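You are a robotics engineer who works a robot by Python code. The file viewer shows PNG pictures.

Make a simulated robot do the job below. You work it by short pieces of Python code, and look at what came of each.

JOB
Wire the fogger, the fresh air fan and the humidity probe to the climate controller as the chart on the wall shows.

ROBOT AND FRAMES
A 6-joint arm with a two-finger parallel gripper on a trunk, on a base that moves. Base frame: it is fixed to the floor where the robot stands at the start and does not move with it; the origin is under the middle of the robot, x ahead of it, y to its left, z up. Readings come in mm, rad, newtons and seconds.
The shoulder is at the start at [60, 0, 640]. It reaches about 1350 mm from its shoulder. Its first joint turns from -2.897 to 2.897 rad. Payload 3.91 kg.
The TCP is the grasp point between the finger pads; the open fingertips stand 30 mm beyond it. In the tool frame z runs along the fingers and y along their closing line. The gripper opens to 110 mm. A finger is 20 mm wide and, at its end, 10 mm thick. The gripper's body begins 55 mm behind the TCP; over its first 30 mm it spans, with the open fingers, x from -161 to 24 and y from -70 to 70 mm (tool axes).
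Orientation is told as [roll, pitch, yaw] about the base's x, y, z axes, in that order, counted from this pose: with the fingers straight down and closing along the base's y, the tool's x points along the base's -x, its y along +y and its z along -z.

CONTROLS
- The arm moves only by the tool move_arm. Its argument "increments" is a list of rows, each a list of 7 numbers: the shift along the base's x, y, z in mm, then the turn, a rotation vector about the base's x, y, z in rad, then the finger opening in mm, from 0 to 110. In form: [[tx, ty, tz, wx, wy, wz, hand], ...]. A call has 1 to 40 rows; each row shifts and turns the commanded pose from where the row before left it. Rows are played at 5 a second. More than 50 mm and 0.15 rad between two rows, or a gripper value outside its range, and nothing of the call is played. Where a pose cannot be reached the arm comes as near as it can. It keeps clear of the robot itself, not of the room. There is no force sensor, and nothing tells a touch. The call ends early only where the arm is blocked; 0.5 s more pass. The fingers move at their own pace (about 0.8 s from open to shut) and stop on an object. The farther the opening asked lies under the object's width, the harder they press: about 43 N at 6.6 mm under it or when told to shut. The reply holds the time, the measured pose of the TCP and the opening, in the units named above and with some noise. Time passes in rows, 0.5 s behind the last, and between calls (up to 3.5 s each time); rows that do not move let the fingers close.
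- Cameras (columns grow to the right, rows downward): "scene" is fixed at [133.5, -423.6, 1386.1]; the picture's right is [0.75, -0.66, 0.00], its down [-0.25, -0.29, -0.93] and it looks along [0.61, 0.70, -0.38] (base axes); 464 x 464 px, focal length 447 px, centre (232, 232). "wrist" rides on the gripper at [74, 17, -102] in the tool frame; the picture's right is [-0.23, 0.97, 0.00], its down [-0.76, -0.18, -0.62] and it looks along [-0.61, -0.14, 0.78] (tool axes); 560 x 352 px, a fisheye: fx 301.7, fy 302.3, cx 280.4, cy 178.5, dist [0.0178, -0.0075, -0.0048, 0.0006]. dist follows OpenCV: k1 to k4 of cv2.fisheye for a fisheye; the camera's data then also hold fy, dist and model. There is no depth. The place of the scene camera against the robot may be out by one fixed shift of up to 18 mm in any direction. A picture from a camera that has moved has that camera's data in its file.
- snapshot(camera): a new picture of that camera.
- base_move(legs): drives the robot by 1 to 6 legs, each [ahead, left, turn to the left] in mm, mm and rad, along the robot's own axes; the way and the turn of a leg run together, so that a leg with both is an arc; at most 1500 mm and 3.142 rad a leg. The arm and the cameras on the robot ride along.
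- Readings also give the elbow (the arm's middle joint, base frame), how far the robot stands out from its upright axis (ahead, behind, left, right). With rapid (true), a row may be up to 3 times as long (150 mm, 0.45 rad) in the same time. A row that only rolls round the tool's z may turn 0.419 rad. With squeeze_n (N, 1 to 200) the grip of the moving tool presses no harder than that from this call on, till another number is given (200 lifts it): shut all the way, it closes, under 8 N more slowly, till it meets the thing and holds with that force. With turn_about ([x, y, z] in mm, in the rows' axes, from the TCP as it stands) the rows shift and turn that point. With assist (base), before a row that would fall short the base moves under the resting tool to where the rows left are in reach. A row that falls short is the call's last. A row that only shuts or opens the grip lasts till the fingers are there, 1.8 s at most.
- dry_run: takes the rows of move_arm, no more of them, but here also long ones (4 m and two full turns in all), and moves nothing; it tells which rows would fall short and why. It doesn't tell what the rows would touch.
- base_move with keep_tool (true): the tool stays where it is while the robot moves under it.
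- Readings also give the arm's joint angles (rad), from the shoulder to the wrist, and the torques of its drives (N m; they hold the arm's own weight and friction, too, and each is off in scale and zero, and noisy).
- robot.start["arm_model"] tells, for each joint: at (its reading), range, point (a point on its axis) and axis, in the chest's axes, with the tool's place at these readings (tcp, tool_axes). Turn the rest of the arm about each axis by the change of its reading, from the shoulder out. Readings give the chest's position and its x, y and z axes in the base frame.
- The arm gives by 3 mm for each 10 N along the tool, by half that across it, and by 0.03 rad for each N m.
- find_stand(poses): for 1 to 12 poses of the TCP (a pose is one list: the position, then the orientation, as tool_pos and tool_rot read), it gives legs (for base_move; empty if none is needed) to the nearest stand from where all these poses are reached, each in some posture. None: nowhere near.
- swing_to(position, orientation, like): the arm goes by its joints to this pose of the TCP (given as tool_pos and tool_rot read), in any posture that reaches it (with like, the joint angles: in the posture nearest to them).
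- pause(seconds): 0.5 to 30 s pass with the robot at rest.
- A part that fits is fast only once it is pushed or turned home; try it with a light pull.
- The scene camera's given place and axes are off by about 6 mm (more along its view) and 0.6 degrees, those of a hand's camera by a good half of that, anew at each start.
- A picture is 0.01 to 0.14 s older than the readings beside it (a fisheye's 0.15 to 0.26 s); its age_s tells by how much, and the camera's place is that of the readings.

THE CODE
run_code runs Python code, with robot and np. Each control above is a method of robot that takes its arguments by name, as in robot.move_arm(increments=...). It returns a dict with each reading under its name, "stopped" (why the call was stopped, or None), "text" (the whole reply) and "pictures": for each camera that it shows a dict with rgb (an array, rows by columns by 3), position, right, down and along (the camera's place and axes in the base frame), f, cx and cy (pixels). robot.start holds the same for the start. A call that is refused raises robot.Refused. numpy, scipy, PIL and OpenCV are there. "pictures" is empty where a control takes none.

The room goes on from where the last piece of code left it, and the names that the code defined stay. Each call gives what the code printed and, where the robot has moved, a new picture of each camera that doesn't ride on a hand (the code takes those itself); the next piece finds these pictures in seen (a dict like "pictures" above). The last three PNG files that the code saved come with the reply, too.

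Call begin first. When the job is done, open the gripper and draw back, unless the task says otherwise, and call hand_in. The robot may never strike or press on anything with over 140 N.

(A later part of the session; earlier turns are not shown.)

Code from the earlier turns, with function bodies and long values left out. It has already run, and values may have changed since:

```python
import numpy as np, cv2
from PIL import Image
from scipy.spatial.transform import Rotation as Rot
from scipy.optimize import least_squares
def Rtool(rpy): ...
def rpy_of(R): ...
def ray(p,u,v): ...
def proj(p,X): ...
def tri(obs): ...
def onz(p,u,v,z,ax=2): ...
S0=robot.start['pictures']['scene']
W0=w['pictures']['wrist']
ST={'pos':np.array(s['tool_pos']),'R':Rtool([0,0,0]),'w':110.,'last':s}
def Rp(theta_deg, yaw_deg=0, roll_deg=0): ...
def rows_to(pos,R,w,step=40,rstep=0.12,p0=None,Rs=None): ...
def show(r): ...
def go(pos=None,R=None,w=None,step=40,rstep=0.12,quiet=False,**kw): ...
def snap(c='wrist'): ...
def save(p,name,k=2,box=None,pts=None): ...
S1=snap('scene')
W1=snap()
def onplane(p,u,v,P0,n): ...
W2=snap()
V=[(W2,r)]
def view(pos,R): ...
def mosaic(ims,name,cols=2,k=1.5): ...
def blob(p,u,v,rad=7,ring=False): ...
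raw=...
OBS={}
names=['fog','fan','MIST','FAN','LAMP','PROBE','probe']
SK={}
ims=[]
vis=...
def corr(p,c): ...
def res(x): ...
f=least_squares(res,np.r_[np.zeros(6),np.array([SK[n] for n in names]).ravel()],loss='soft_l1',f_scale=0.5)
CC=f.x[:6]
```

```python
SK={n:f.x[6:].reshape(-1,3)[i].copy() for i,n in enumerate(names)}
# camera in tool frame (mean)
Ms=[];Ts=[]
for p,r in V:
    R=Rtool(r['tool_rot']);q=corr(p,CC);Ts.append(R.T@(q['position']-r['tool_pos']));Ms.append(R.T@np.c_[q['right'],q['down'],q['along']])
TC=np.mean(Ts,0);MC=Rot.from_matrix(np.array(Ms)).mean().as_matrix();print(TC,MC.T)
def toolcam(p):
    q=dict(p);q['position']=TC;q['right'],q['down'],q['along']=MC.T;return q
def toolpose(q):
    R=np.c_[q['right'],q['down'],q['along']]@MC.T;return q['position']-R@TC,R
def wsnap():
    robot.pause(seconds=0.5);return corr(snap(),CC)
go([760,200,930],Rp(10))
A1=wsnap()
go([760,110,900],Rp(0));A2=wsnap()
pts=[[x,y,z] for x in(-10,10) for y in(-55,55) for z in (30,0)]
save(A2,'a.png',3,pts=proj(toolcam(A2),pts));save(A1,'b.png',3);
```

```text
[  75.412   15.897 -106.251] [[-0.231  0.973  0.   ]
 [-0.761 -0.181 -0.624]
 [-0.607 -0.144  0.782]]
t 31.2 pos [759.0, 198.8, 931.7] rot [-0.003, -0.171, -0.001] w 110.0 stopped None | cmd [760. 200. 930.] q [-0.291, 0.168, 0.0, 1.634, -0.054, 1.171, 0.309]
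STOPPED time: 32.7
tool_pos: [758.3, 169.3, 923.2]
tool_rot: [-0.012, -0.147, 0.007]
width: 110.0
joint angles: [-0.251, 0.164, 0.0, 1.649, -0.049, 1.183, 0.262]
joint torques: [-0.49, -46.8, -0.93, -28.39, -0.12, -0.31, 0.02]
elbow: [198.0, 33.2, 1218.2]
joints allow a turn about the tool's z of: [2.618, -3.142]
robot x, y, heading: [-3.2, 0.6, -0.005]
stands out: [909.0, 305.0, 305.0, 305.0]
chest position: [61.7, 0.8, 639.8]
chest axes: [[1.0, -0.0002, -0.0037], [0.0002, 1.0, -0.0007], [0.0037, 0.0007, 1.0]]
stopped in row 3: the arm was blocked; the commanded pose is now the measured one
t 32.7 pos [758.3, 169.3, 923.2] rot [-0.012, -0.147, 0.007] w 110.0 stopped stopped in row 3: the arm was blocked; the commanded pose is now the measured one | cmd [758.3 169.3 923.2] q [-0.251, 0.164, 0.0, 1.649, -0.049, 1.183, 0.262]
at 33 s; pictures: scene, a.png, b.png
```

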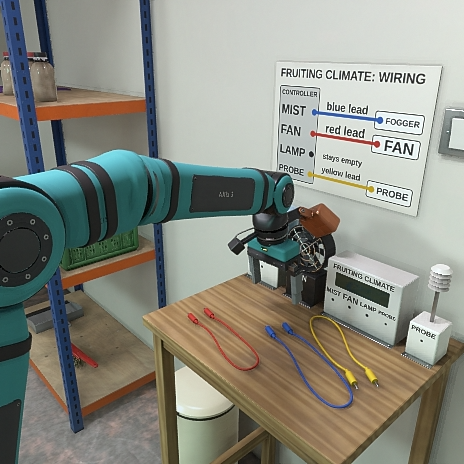

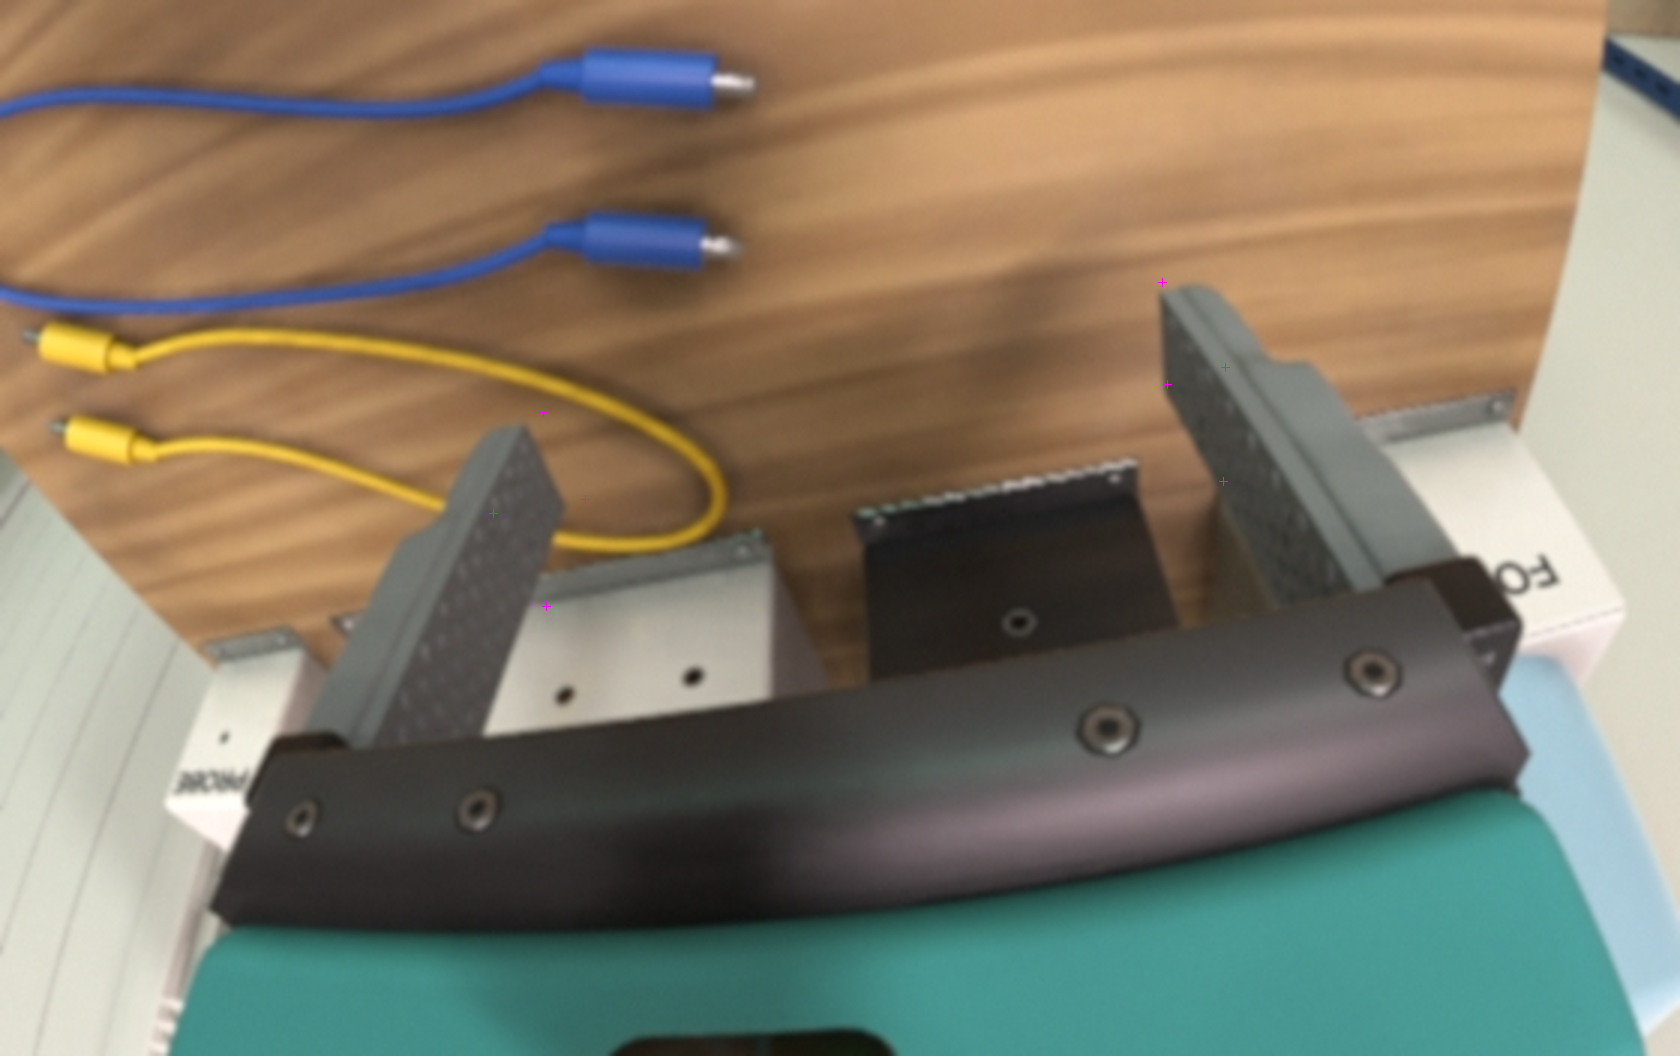

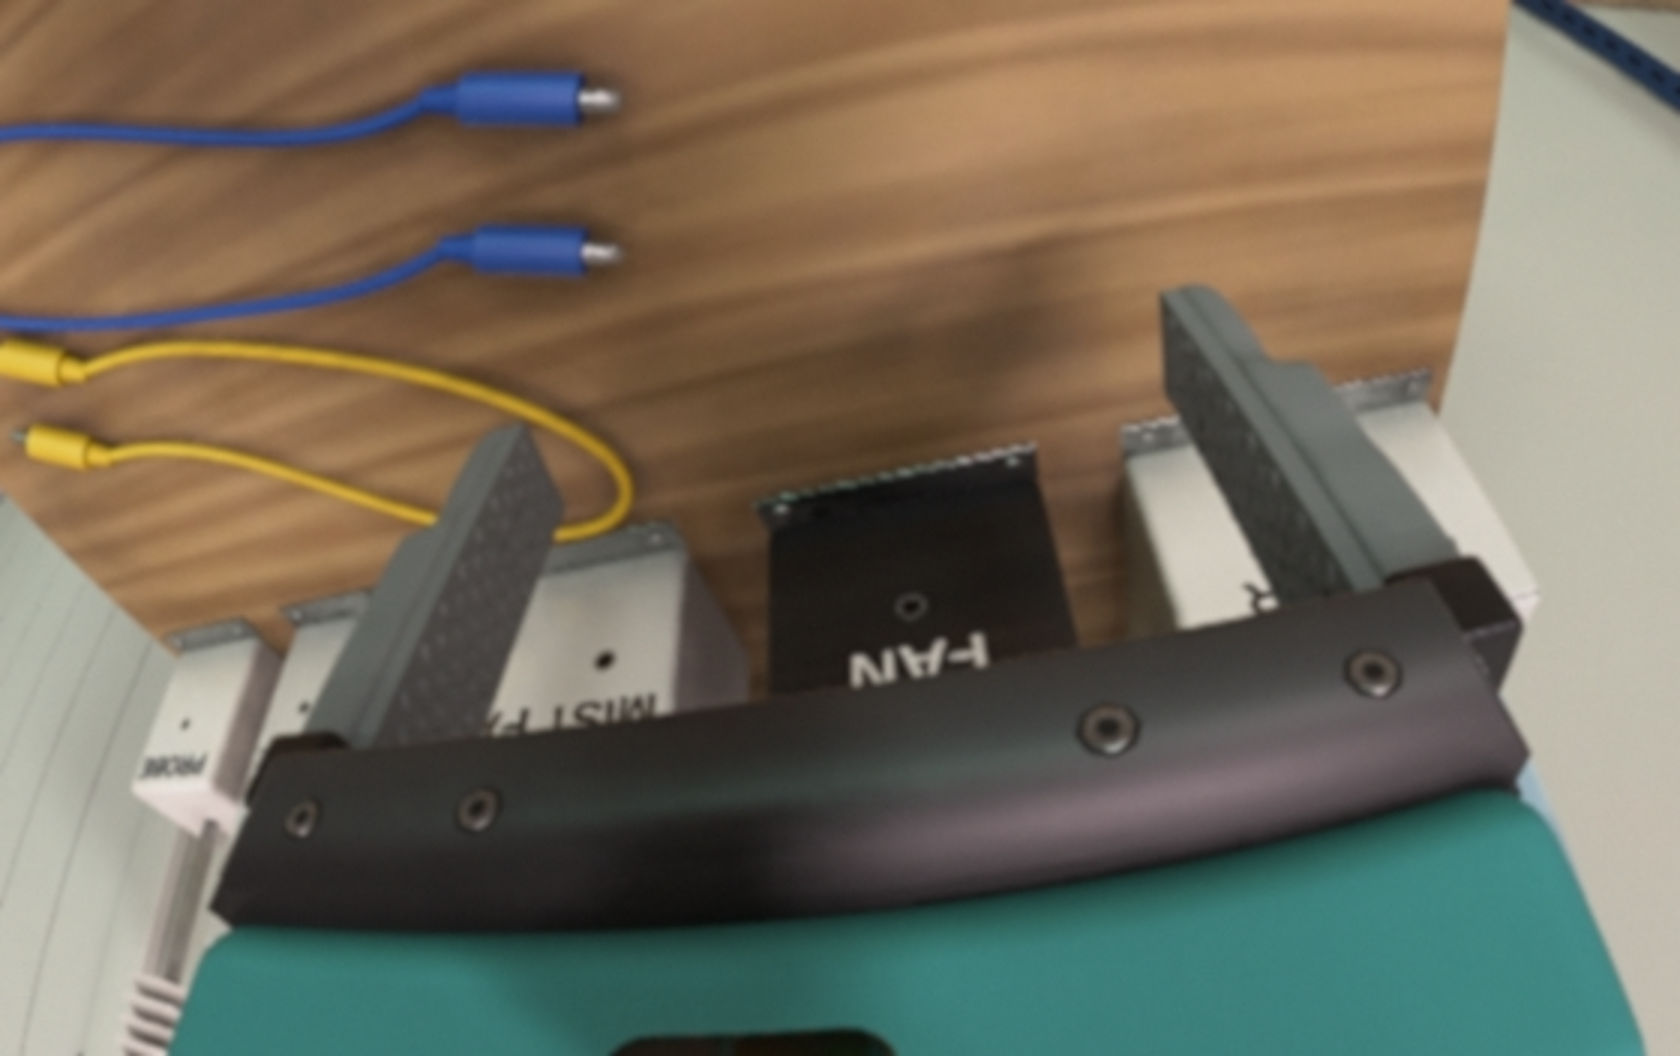

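```python
print(proj(A2,SK['fan'])*3+1,proj(A1,SK['fan'])*3+1)
go([745,180,945],Rp(10),step=15)
go([680,180,960],Rp(10))
A3=wsnap();S2=snap('scene')
save(A3,'a.png',3,pts=proj(A3,[SK[n] for n in names]))
a=save(S0,'b.png',5,box=(235,185,464,375));b=save(S2,'b.png',5,box=(235,185,464,375))
Image.fromarray(np.vstack([a,b])).save('b.png')
```

```text
[1022.679  621.538] [912.982 607.587]
t 34.4 pos [745.9, 178.3, 945.5] rot [0.007, -0.171, 0.004] w 110.0 stopped None | cmd [745. 180. 945.] q [-0.267, 0.134, 0.0, 1.649, -0.042, 1.189, 0.276]
t 35.5 pos [681.4, 178.6, 962.8] rot [0.008, -0.169, 0.003] w 110.0 stopped None | cmd [680. 180. 960.] q [-0.295, 0.028, 0.0, 1.745, -0.045, 1.201, 0.304]
at 36 s; pictures: scene, a.png, b.png
```

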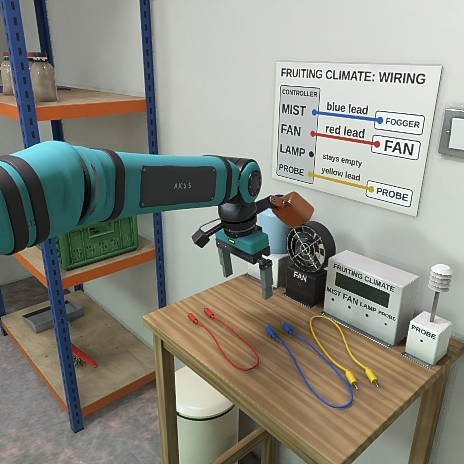

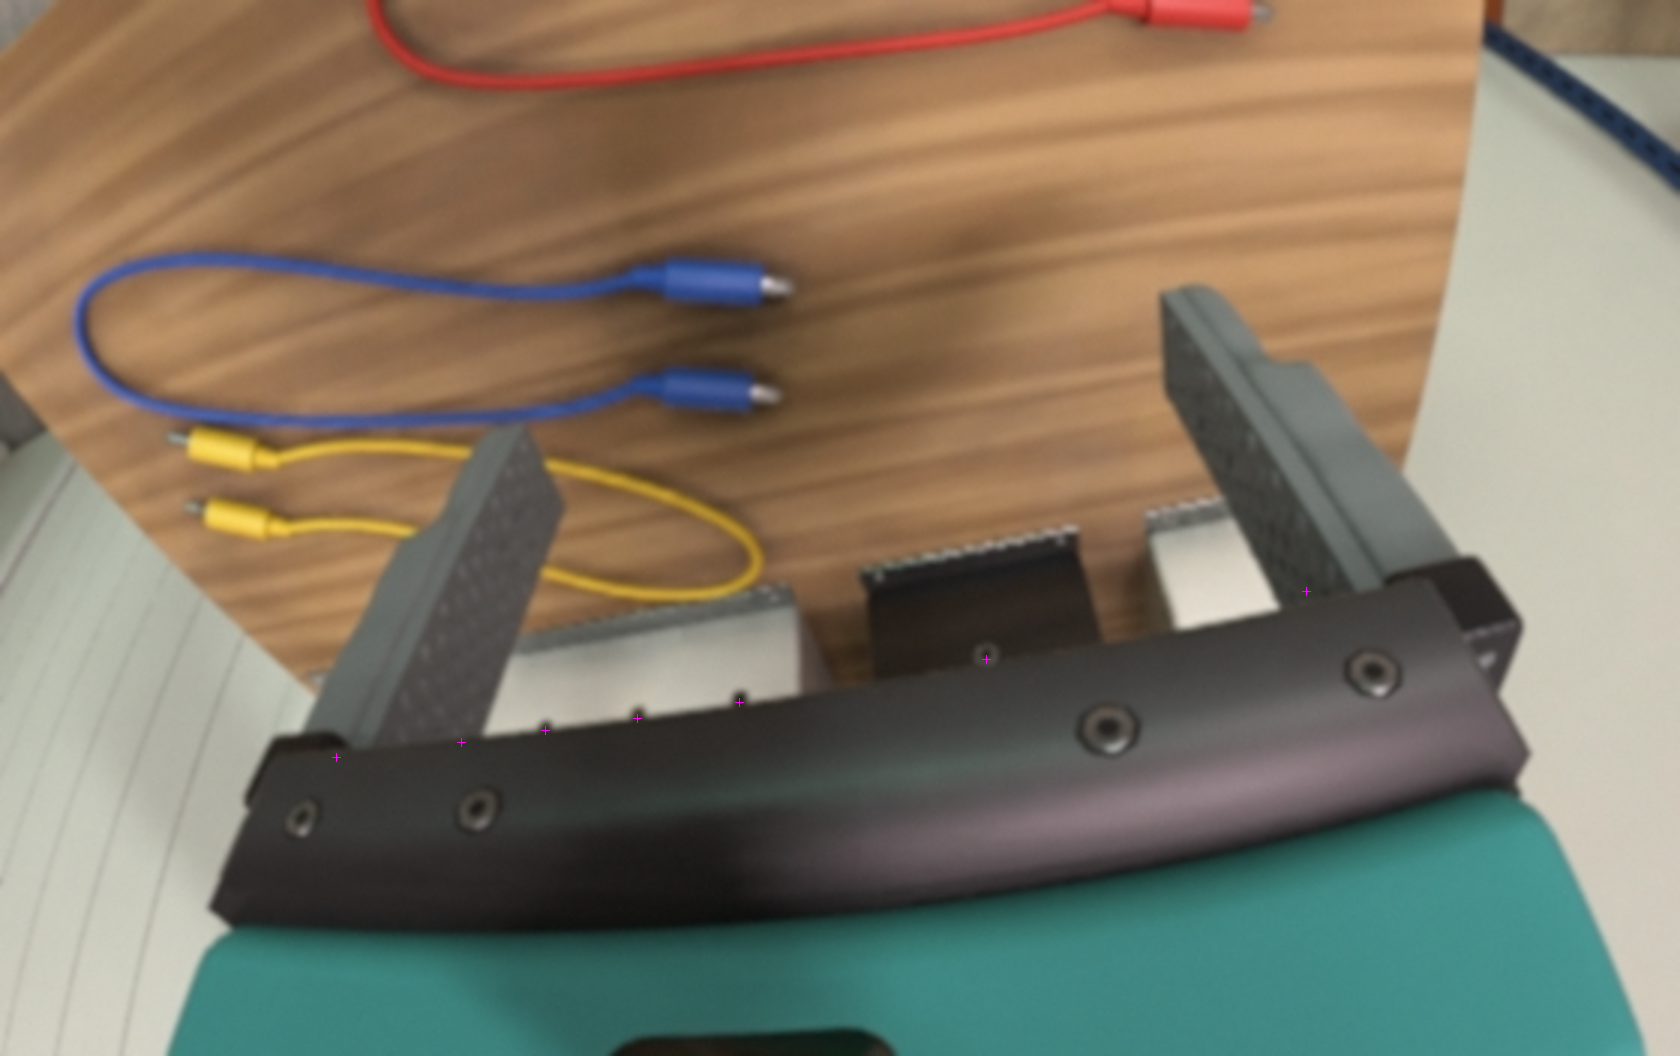

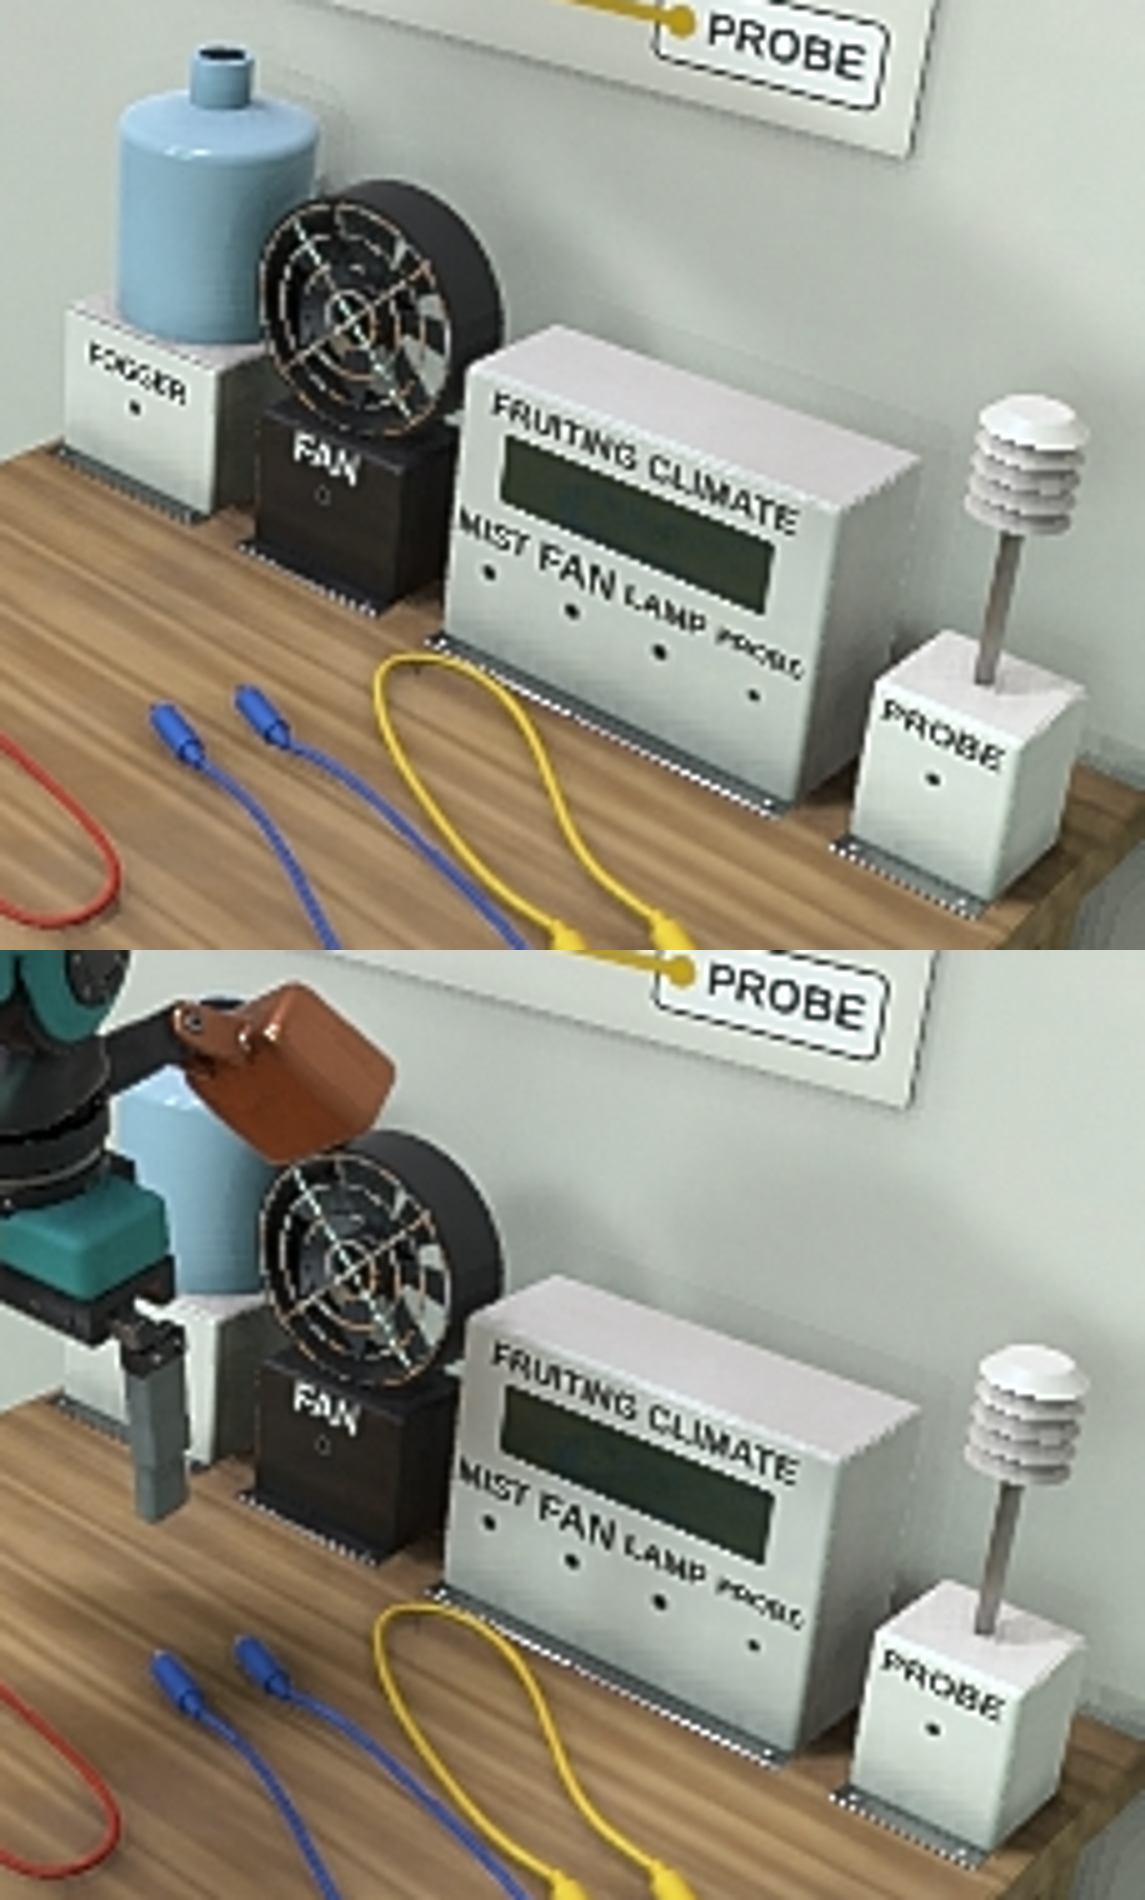

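```python
def z2(u,v,k=5,x0=235,y0=185): return (x0+(u+.5)/k-.5,y0+(v+.5)/k-.5)
def k3(u,v): return ((u+.5)/3-.5,(v+.5)/3-.5)
so=dict(fog=(135,408),fan=(322,495),MIST=(489,572),FAN=(571,611),LAMP=(659,652),PROBE=(753,695),probe=(933,779))
so={n:(blob(S0,*z2(*uv),rad=2.6) if n!='fan' else np.array(z2(*uv))) for n,uv in so.items()}
# plug points from wrist views
def pl(l): 
    X,e=tri(l);print(X,e);return X
print('b1 tip');b1t=pl([(A1,*k3(621,99)),(A2,*k3(757,85)),(A3,*k3(795,288))])
print('b1 front');b1f=pl([(A1,*k3(581,98)),(A2,*k3(714,82)),(A3,*k3(762,285))])
print('b1 back');b1b=pl([(A1,*k3(458,98)),(A2,*k3(583,76)),(A3,*k3(665,280))])
print('b2 tip');b2t=pl([(A1,*k3(625,253)),(A2,*k3(742,247)),(A3,*k3(783,396))])
print('b2 front');b2f=pl([(A1,*k3(585,251)),(A2,*k3(703,244)),(A3,*k3(751,392))])
print('b2 back');b2b=pl([(A1,*k3(472,249)),(A2,*k3(584,238)),(A3,*k3(663,387))])
W1c=corr(W1,CC)
pts=[(SK[n],so[n],1) for n in names]+[((b1f+b1b)/2,k3(810,994),.5),((b2f+b2b)/2,k3(861,983),.5)]
P1,R1=toolpose(W1c)
pts+=[(P1+R1@[0,-64,30],k3(654,803),.5)]
def rs(c): return np.r_[np.concatenate([(proj(corr(S0,c),X)-uv)*w_ for X,uv,w_ in pts]),c[:3]/12*.4,c[3:]/.01*.4]
g=least_squares(rs,np.zeros(6));CS=g.x;print(CS,g.fun.round(1))
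Sc=corr(S0,CS)
W2c=corr(W2,CC)
print('ctrl top-left',tri([(Sc,*z2(468,372)),(W2c,623/2,352/2)]))
print('fan centre',tri([(Sc,*z2(352,318)),(W2c,766/2,312/2)]))
for n,(u,v,x) in dict(fantop=(345,200,880),fanL=(260,290,880),fanR=(452,340,880),ctlR=(833,517,878),neck=(222,50,915),shoulder=(220,125,915),botL=(119,130,915),botR=(320,130,915),probetop=(1033,400,905),prL=(975,430,905),prR=(1090,430,905),fogtop=(66,308,869),prtop=(1020,730,880)).items(): print(n,onz(Sc,*z2(u,v),x,0))
for n,(u,v) in dict(tl=(430,950),tb=(738,820),tr=(1010,1392),tr2=(1390,1050)).items(): print(n,onz(Sc,*k3(u,v),815))
```

```text
b1 tip
[725.909 157.746 825.372] [array([0.8, 0.2]), array([ 0.6, -1.1]), array([-1.1,  0.6])]
b1 front
[723.065 148.644 824.106] [array([0.8, 0.3]), array([ 0.4, -1. ]), array([-0.8,  0.5])]
b1 back
[712.124 122.364 826.698] [array([1. , 0.3]), array([ 0.2, -1.4]), array([-0.9,  0.7])]
b2 tip
[764.542 143.508 825.205] [array([0.1, 0.1]), array([ 1.2, -0.6]), array([-1. ,  0.4])]
b2 front
[761.659 133.79  823.657] [array([0.6, 0. ]), array([ 0.3, -0.9]), array([-0.7,  0.6])]
b2 back
[749.979 107.721 826.754] [array([ 1.1, -0.1]), array([ 0.1, -1.4]), array([-0.9,  1.1])]
[-8.338 10.356 -4.77   0.01  -0.002 -0.009] [ 0.  -0.2  0.1 -0.2 -0.1 -0.1 -0.1 -0.1 -0.2  0.  -0.1  0.   0.1  0.   0.2  0.4  0.3  0.5 -0.1  0.  -0.3  0.3 -0.2  0.4 -0.1 -0.4]
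ctrl top-left (array([873.847, 118.861, 961.251]), [array([-0.7, -1.8]), array([-3.1, -3.1])])
fan centre (array([883.322, 192.738, 956.817]), [array([-0.3, -0.5]), array([-1.1, -0.9])])
fantop [ 880.     198.257 1014.018]
fanL [880.    247.067 952.895]
fanR [880.    131.322 966.376]
ctlR [878.    -57.585 956.785]
neck [ 915.     312.382 1052.621]
shoulder [ 915.     311.257 1013.281]
botL [915.    384.112 991.305]
botR [ 915.     245.508 1028.02 ]
probetop [ 905.    -112.643 1019.519]
prL [905.    -93.82  999.907]
prR [ 905.    -134.522 1015.555]
fogtop [869.    373.19  904.231]
prtop [ 880.    -141.487  901.284]
tl [548.496 378.965 815.   ]
tb [878.745 389.773 815.   ]
tr [ 562.155 -156.975  815.   ]
tr2 [ 988.511 -155.879  815.   ]
at 36 s; pictures: none, as the robot has not moved
```

```python
TZ=817.
def sdbox(X,lo,hi):
    c=(np.array(lo)+hi)/2;h=(np.array(hi)-lo)/2;q=np.abs(X-c)-h
    return np.linalg.norm(np.maximum(q,0),axis=1)+np.minimum(q.max(1),0)
def sdcyl(X,c,r,lo,hi,ax):
    o=[i for i in range(3) if i!=ax]
    q=np.c_[np.linalg.norm(X[:,o]-c,axis=1)-r,np.abs(X[:,ax]-(lo+hi)/2)-(hi-lo)/2]
    return np.linalg.norm(np.maximum(q,0),axis=1)+np.minimum(q.max(1),0)
def sdf(X):
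    D={'table':sdbox(X,[548,-160,700],[1000,390,TZ]),'fogb':sdbox(X,[869,268,800],[965,374,905]),'bottle':sdcyl(X,[917,320],47,900,1015,2),'neck':sdcyl(X,[917,320],16,900,1054,2),
    'fanb':sdbox(X,[872,150,800],[945,236,900]),'fan':sdcyl(X,[193,957],61,877,930,0),'ctrl':sdbox(X,[874,-61,800],[970,121,961]),
    'prb':sdbox(X,[879,-144,800],[940,-85,903]),'shield':sdcyl(X,[905,-113],25,955,1022,2),'wall':990-X[:,0]}
    return D
def grid(xs,ys,zs): return np.array([[x,y,z] for x in xs for y in ys for z in zs],float)
L=np.linspace
def poly(pp,ys,n=6):
    o=[]
    for a,b in zip(pp,pp[1:]+pp[:1]):
        for t in L(0,1,n,endpoint=False):
            for y in ys:o.append([a[0]+t*(b[0]-a[0]),y,a[1]+t*(b[1]-a[1])])
    return np.array(o)
BROWN=poly([(-126,-57),(-165,-80),(-137,-139),(-100,-118)],L(-26,26,5))
sph=np.random.RandomState(0).randn(150,3);sph/=np.linalg.norm(sph,axis=1)[:,None]
def handpts(w):
    return {'finger':grid([-10,10],[-w/2-10,-w/2,w/2,w/2+10],[30,15,0,-25,-55]),'body':np.r_[grid([-24,24],L(-70,70,8),[-55,-75,-100]),grid([-46],[-25,0,25],[-62,-100])],
    'brown':BROWN,'cam':poly([(63,-112),(84,-98),(97,-118),(74,-136)],[2,16,30],2),'wrist':np.r_[sph*62+[0,0,-205],sph*42+[0,0,-140]]}
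def clear(pos,R,w):
    o={}
    for n,Pt in handpts(w).items():
        D=sdf(pos+Pt@R.T);k=min(D,key=lambda k:D[k].min());o[n]=(round(float(D[k].min()),1),k)
    return o
def pathclear(pos,R,w,p0=None,Rs=None):
    p0=ST['pos'] if p0 is None else p0; Rs=ST['R'] if Rs is None else Rs
    rv=Rot.from_matrix(R@Rs.T).as_rotvec();best={}
    for t in L(0,1,25)[1:]:
        for n,v in clear(p0+t*(np.asarray(pos)-p0),Rot.from_rotvec(rv*t).as_matrix()@Rs,w).items():
            if n not in best or v[0]<best[n][0]: best[n]=v
    return best
def sgo(pos=None,R=None,w=None,m=8,mf=3,**kw):
    pos=ST['pos'] if pos is None else np.asarray(pos,float); R=ST['R'] if R is None else R; w=ST['w'] if w is None else w
    b=pathclear(pos,R,w)
    for n,v in b.items():
        if v[0]<(mf if n=='finger' else m): raise Exception(f'too close {b}')
    rows=rows_to(pos,R,w)
    if len(rows)>1:
        t=robot.dry_run(increments=rows)['text']
        if 'every row is in reach' not in t: raise Exception(t)
    r=go(pos,R,w,**kw)
    if r['stopped']: raise Exception('stopped')
    return r
print('at bump',clear(np.array([758.3,169.3,923.2]),Rtool([-0.012,-0.147,0.007]),110))
YAW=1.36
for th in (45,50,52,54):
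    R=Rp(th,YAW)
    for n in ['fog','fan','MIST','probe']:
        Lp=SK[n]+[-17,0,-6];print(th,n,clear(Lp-R@[10,0,30],R,14))
P,R=toolpose(A3)
a=save(S2,'a.png',6,box=(190,140,340,310),pts=proj(Sc,P+np.vstack([v for k,v in handpts(110).items()])@R.T))
```

```text
at bump {'finger': (74.3, 'table'), 'body': (82.2, 'fan'), 'brown': (-9.3, 'fan'), 'cam': (190.5, 'table'), 'wrist': (105.6, 'fan')}
45 fog {'finger': (2.0, 'fogb'), 'body': (43.0, 'bottle'), 'brown': (2.6, 'bottle'), 'cam': (81.1, 'table'), 'wrist': (93.3, 'bottle')}
45 fan {'finger': (2.1, 'fanb'), 'body': (46.5, 'fan'), 'brown': (-0.4, 'fan'), 'cam': (81.1, 'table'), 'wrist': (96.7, 'fan')}
45 MIST {'finger': (2.1, 'ctrl'), 'body': (41.6, 'ctrl'), 'brown': (31.8, 'fan'), 'cam': (80.6, 'table'), 'wrist': (94.0, 'ctrl')}
45 probe {'finger': (1.8, 'prb'), 'body': (42.8, 'shield'), 'brown': (-5.8, 'shield'), 'cam': (79.7, 'table'), 'wrist': (93.1, 'shield')}
50 fog {'finger': (3.3, 'fogb'), 'body': (52.1, 'bottle'), 'brown': (5.1, 'bottle'), 'cam': (68.5, 'table'), 'wrist': (103.6, 'bottle')}
50 fan {'finger': (3.4, 'fanb'), 'body': (55.5, 'fan'), 'brown': (2.2, 'fan'), 'cam': (68.5, 'table'), 'wrist': (107.0, 'fan')}
50 MIST {'finger': (3.4, 'ctrl'), 'body': (50.5, 'ctrl'), 'brown': (33.6, 'fan'), 'cam': (68.0, 'table'), 'wrist': (103.0, 'ctrl')}
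50 probe {'finger': (3.0, 'prb'), 'body': (51.8, 'shield'), 'brown': (-3.4, 'shield'), 'cam': (67.1, 'table'), 'wrist': (103.4, 'shield')}
52 fog {'finger': (3.9, 'fogb'), 'body': (55.6, 'bottle'), 'brown': (6.2, 'bottle'), 'cam': (63.4, 'table'), 'wrist': (107.5, 'bottle')}
52 fan {'finger': (3.9, 'fanb'), 'body': (59.1, 'fan'), 'brown': (7.0, 'fan'), 'cam': (63.4, 'table'), 'wrist': (111.0, 'fan')}
52 MIST {'finger': (3.9, 'ctrl'), 'body': (54.1, 'ctrl'), 'brown': (34.5, 'fan'), 'cam': (62.9, 'table'), 'wrist': (106.5, 'ctrl')}
52 probe {'finger': (3.6, 'prb'), 'body': (55.3, 'shield'), 'brown': (2.1, 'shield'), 'cam': (62.0, 'table'), 'wrist': (107.3, 'shield')}
54 fog {'finger': (4.4, 'fogb'), 'body': (59.1, 'bottle'), 'brown': (10.1, 'bottle'), 'cam': (58.3, 'table'), 'wrist': (109.6, 'table')}
54 fan {'finger': (4.5, 'fanb'), 'body': (62.6, 'fan'), 'brown': (12.5, 'fan'), 'cam': (58.2, 'table'), 'wrist': (109.5, 'table')}
54 MIST {'finger': (4.5, 'ctrl'), 'body': (57.6, 'ctrl'), 'brown': (36.1, 'fan'), 'cam': (57.8, 'table'), 'wrist': (109.0, 'table')}
54 probe {'finger': (4.1, 'prb'), 'body': (58.8, 'shield'), 'brown': (7.8, 'shield'), 'cam': (56.9, 'table'), 'wrist': (108.2, 'table')}
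at 36 s; pictures: a.png
```

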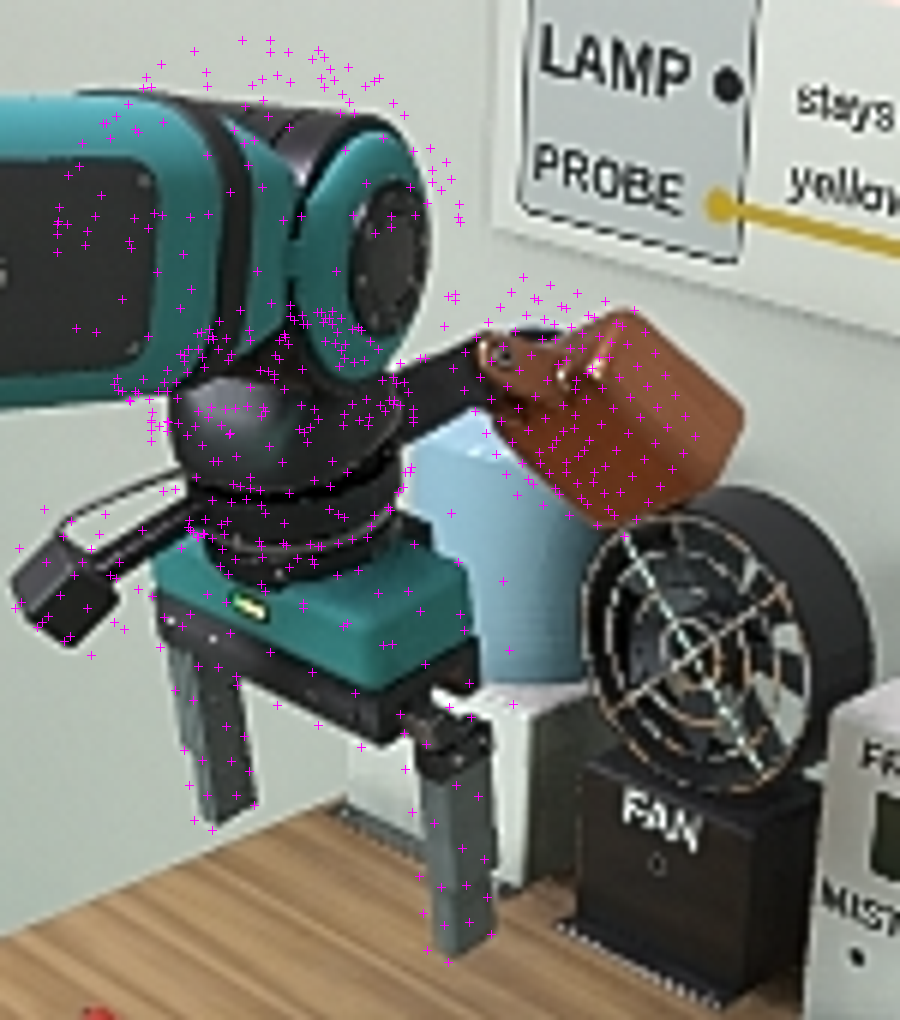

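```python
HV=[(corr(S0,CS),toolpose(corr(W0,CC))),(corr(S1,CS),toolpose(W1c)),(corr(S2,CS),toolpose(A3))]
for pos,R in [([560,20,1120],Rp(0,-100)),([560,-20,1120],Rp(54,0)),([560,0,1120],Rp(54,-45))]:
    sgo(pos,R);a=wsnap();HV.append((corr(snap('scene'),CS),toolpose(a)))
G=grid(np.arange(-190,-60,2),np.arange(-80,50,2),np.arange(-170,-30,2))
keep=np.ones(len(G),bool);ims=[]
for p,(P,R) in HV:
    c=proj(p,P+R@[-130,-20,-100]);x0,y0=int(c[0])-45,int(c[1])-45
    hsv=cv2.cvtColor(p['rgb'],cv2.COLOR_RGB2HSV)
    m=(((hsv[...,0]<16)|(hsv[...,0]>172))&(hsv[...,1]>85)).astype(np.uint8)
    m=cv2.morphologyEx(m,cv2.MORPH_CLOSE,np.ones((5,5),np.uint8));m=cv2.dilate(m,np.ones((2,2),np.uint8))
    uv=np.round(proj(p,P+G@R.T)).astype(int).clip(0,463);keep&=m[uv[:,1],uv[:,0]]>0
K=G[keep];print(len(K),K.min(0),K.max(0))
from scipy.spatial import ConvexHull
K2=K[K[:,0]<-98]
h=ConvexHull(K2[:,[0,2]]);print(K2[h.vertices][:,[0,2]].tolist());print(np.percentile(K2[:,1],[1,10,50,90,99]))
HB=K2[ConvexHull(K2).vertices]
for p,(P,R) in HV:
    c=proj(p,P+R@[-130,-20,-100]);x0,y0=int(c[0])-45,int(c[1])-45
    ims.append(save(p,'t.png',6,box=(x0,y0,x0+90,y0+90),pts=proj(p,P+HB@R.T)))
mosaic(ims,'m.png',3,1);
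```

```text
t 39.5 pos [559.2, 18.8, 1121.9] rot [0.007, 0.003, -1.743] w 110.0 stopped None | cmd [ 560.   20. 1120.] q [-0.037, -0.154, 0.0, 1.634, 0.002, 1.653, 1.78]
t 44.8 pos [559.7, -22.0, 1122.2] rot [0.006, -0.941, -0.003] w 110.0 stopped None | cmd [ 560.  -20. 1120.] q [0.068, -0.445, 0.0, 2.011, 0.099, 0.639, -0.119]
t 47.1 pos [559.2, -0.7, 1123.3] rot [0.015, -0.94, -0.792] w 110.0 stopped None | cmd [ 560.    0. 1120.] q [-0.295, -0.337, 0.0, 1.937, -0.888, 1.152, 1.295]
20088 [-156.  -74. -142.] [-78.  32. -56.]
[[-132.0, -56.0], [-154.0, -88.0], [-156.0, -92.0], [-156.0, -100.0], [-154.0, -106.0], [-144.0, -122.0], [-136.0, -134.0], [-128.0, -142.0], [-124.0, -142.0], [-100.0, -136.0], [-100.0, -104.0], [-114.0, -80.0], [-126.0, -60.0], [-130.0, -56.0]]
[-64. -52. -22.   8.  22.]
at 48 s; pictures: scene, t.png, m.png
```

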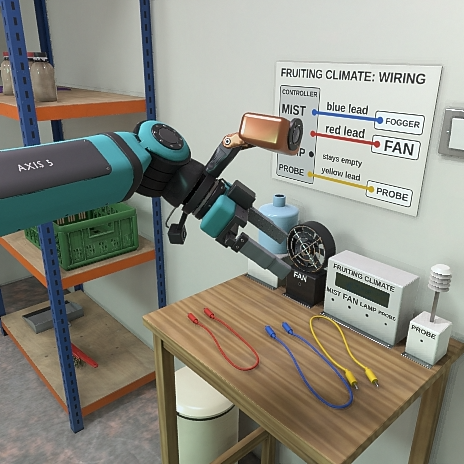

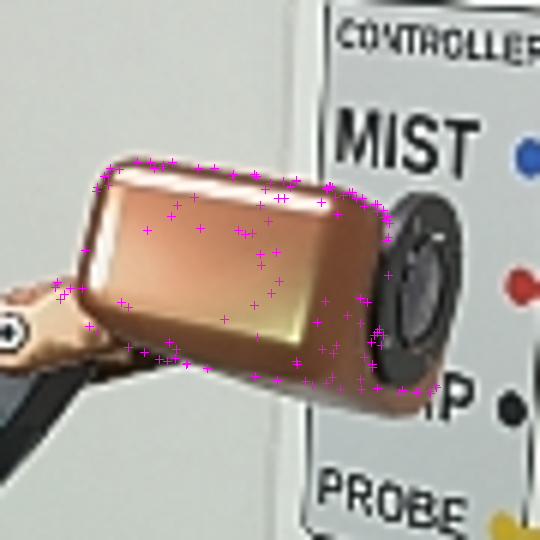

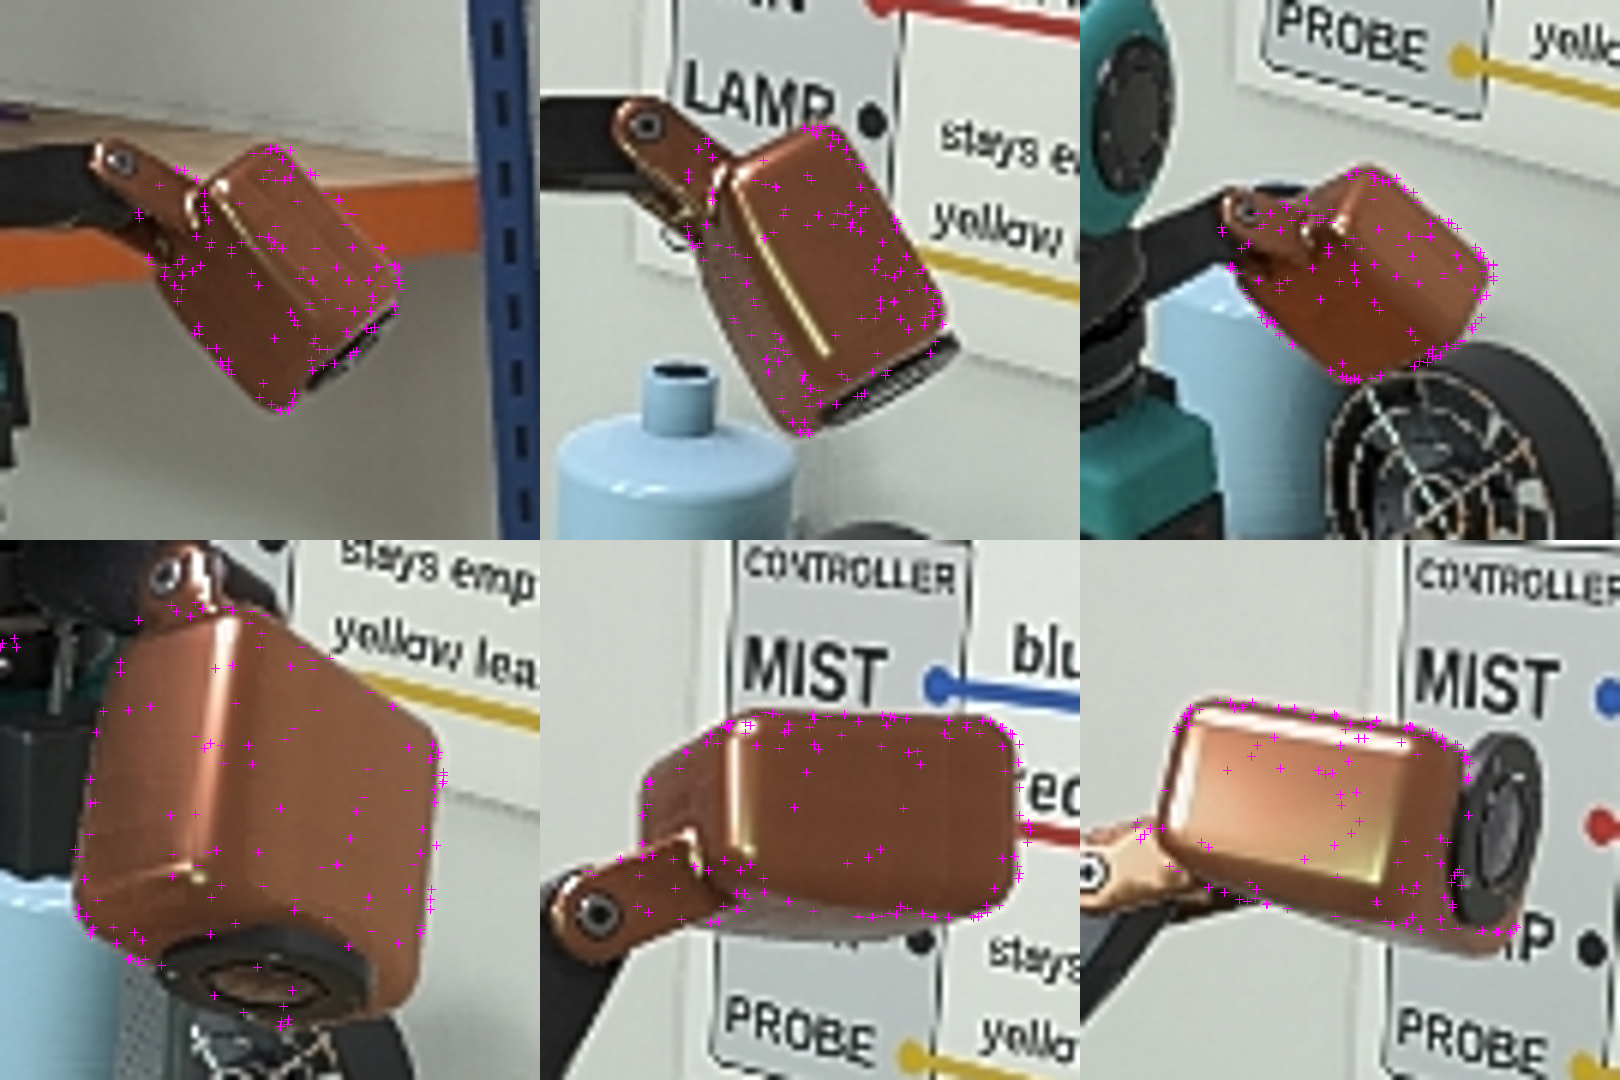

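```python
BROWN=poly([(-128,-55),(-162,-80),(-158,-100),(-130,-143),(-98,-115)],L(-65,25,8))
print('at bump',clear(np.array([758.3,169.3,923.2]),Rtool([-0.012,-0.147,0.007]),110))
sgo([690,-60,950],Rp(25,-45));
sgo([735,-70,895],Rp(25,-45));B1=wsnap()
sgo([740,-70,895],Rp(25,-90));B2=wsnap()
sgo([735,-85,895],Rp(15,-120));B3=wsnap()
save(B1,'a.png',3);save(B2,'b.png',3);save(B3,'c.png',3);
```

```text
at bump {'finger': (74.3, 'table'), 'body': (82.2, 'fan'), 'brown': (-9.8, 'fan'), 'cam': (190.5, 'table'), 'wrist': (105.6, 'fan')}
t 49.4 pos [689.0, -59.6, 952.0] rot [0.006, -0.434, -0.785] w 110.0 stopped None | cmd [690. -60. 950.] q [0.0, -0.04, 0.0, 1.866, -0.351, 1.019, 0.925]
t 50.5 pos [734.4, -69.7, 896.3] rot [0.004, -0.433, -0.784] w 110.0 stopped None | cmd [735. -70. 895.] q [0.016, 0.056, 0.0, 1.864, -0.368, 0.929, 0.948]
t 52.8 pos [739.8, -71.3, 895.3] rot [0.005, -0.429, -1.574] w 110.0 stopped None | cmd [740. -70. 895.] q [-0.021, 0.164, 0.0, 1.735, -0.45, 1.274, 1.735]
t 54.7 pos [734.7, -86.1, 896.1] rot [0.005, -0.257, -2.1] w 110.0 stopped None | cmd [735. -85. 895.] q [0.059, 0.195, 0.0, 1.669, -0.234, 1.393, 2.096]
at 55 s; pictures: scene, a.png, b.png, c.png
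```

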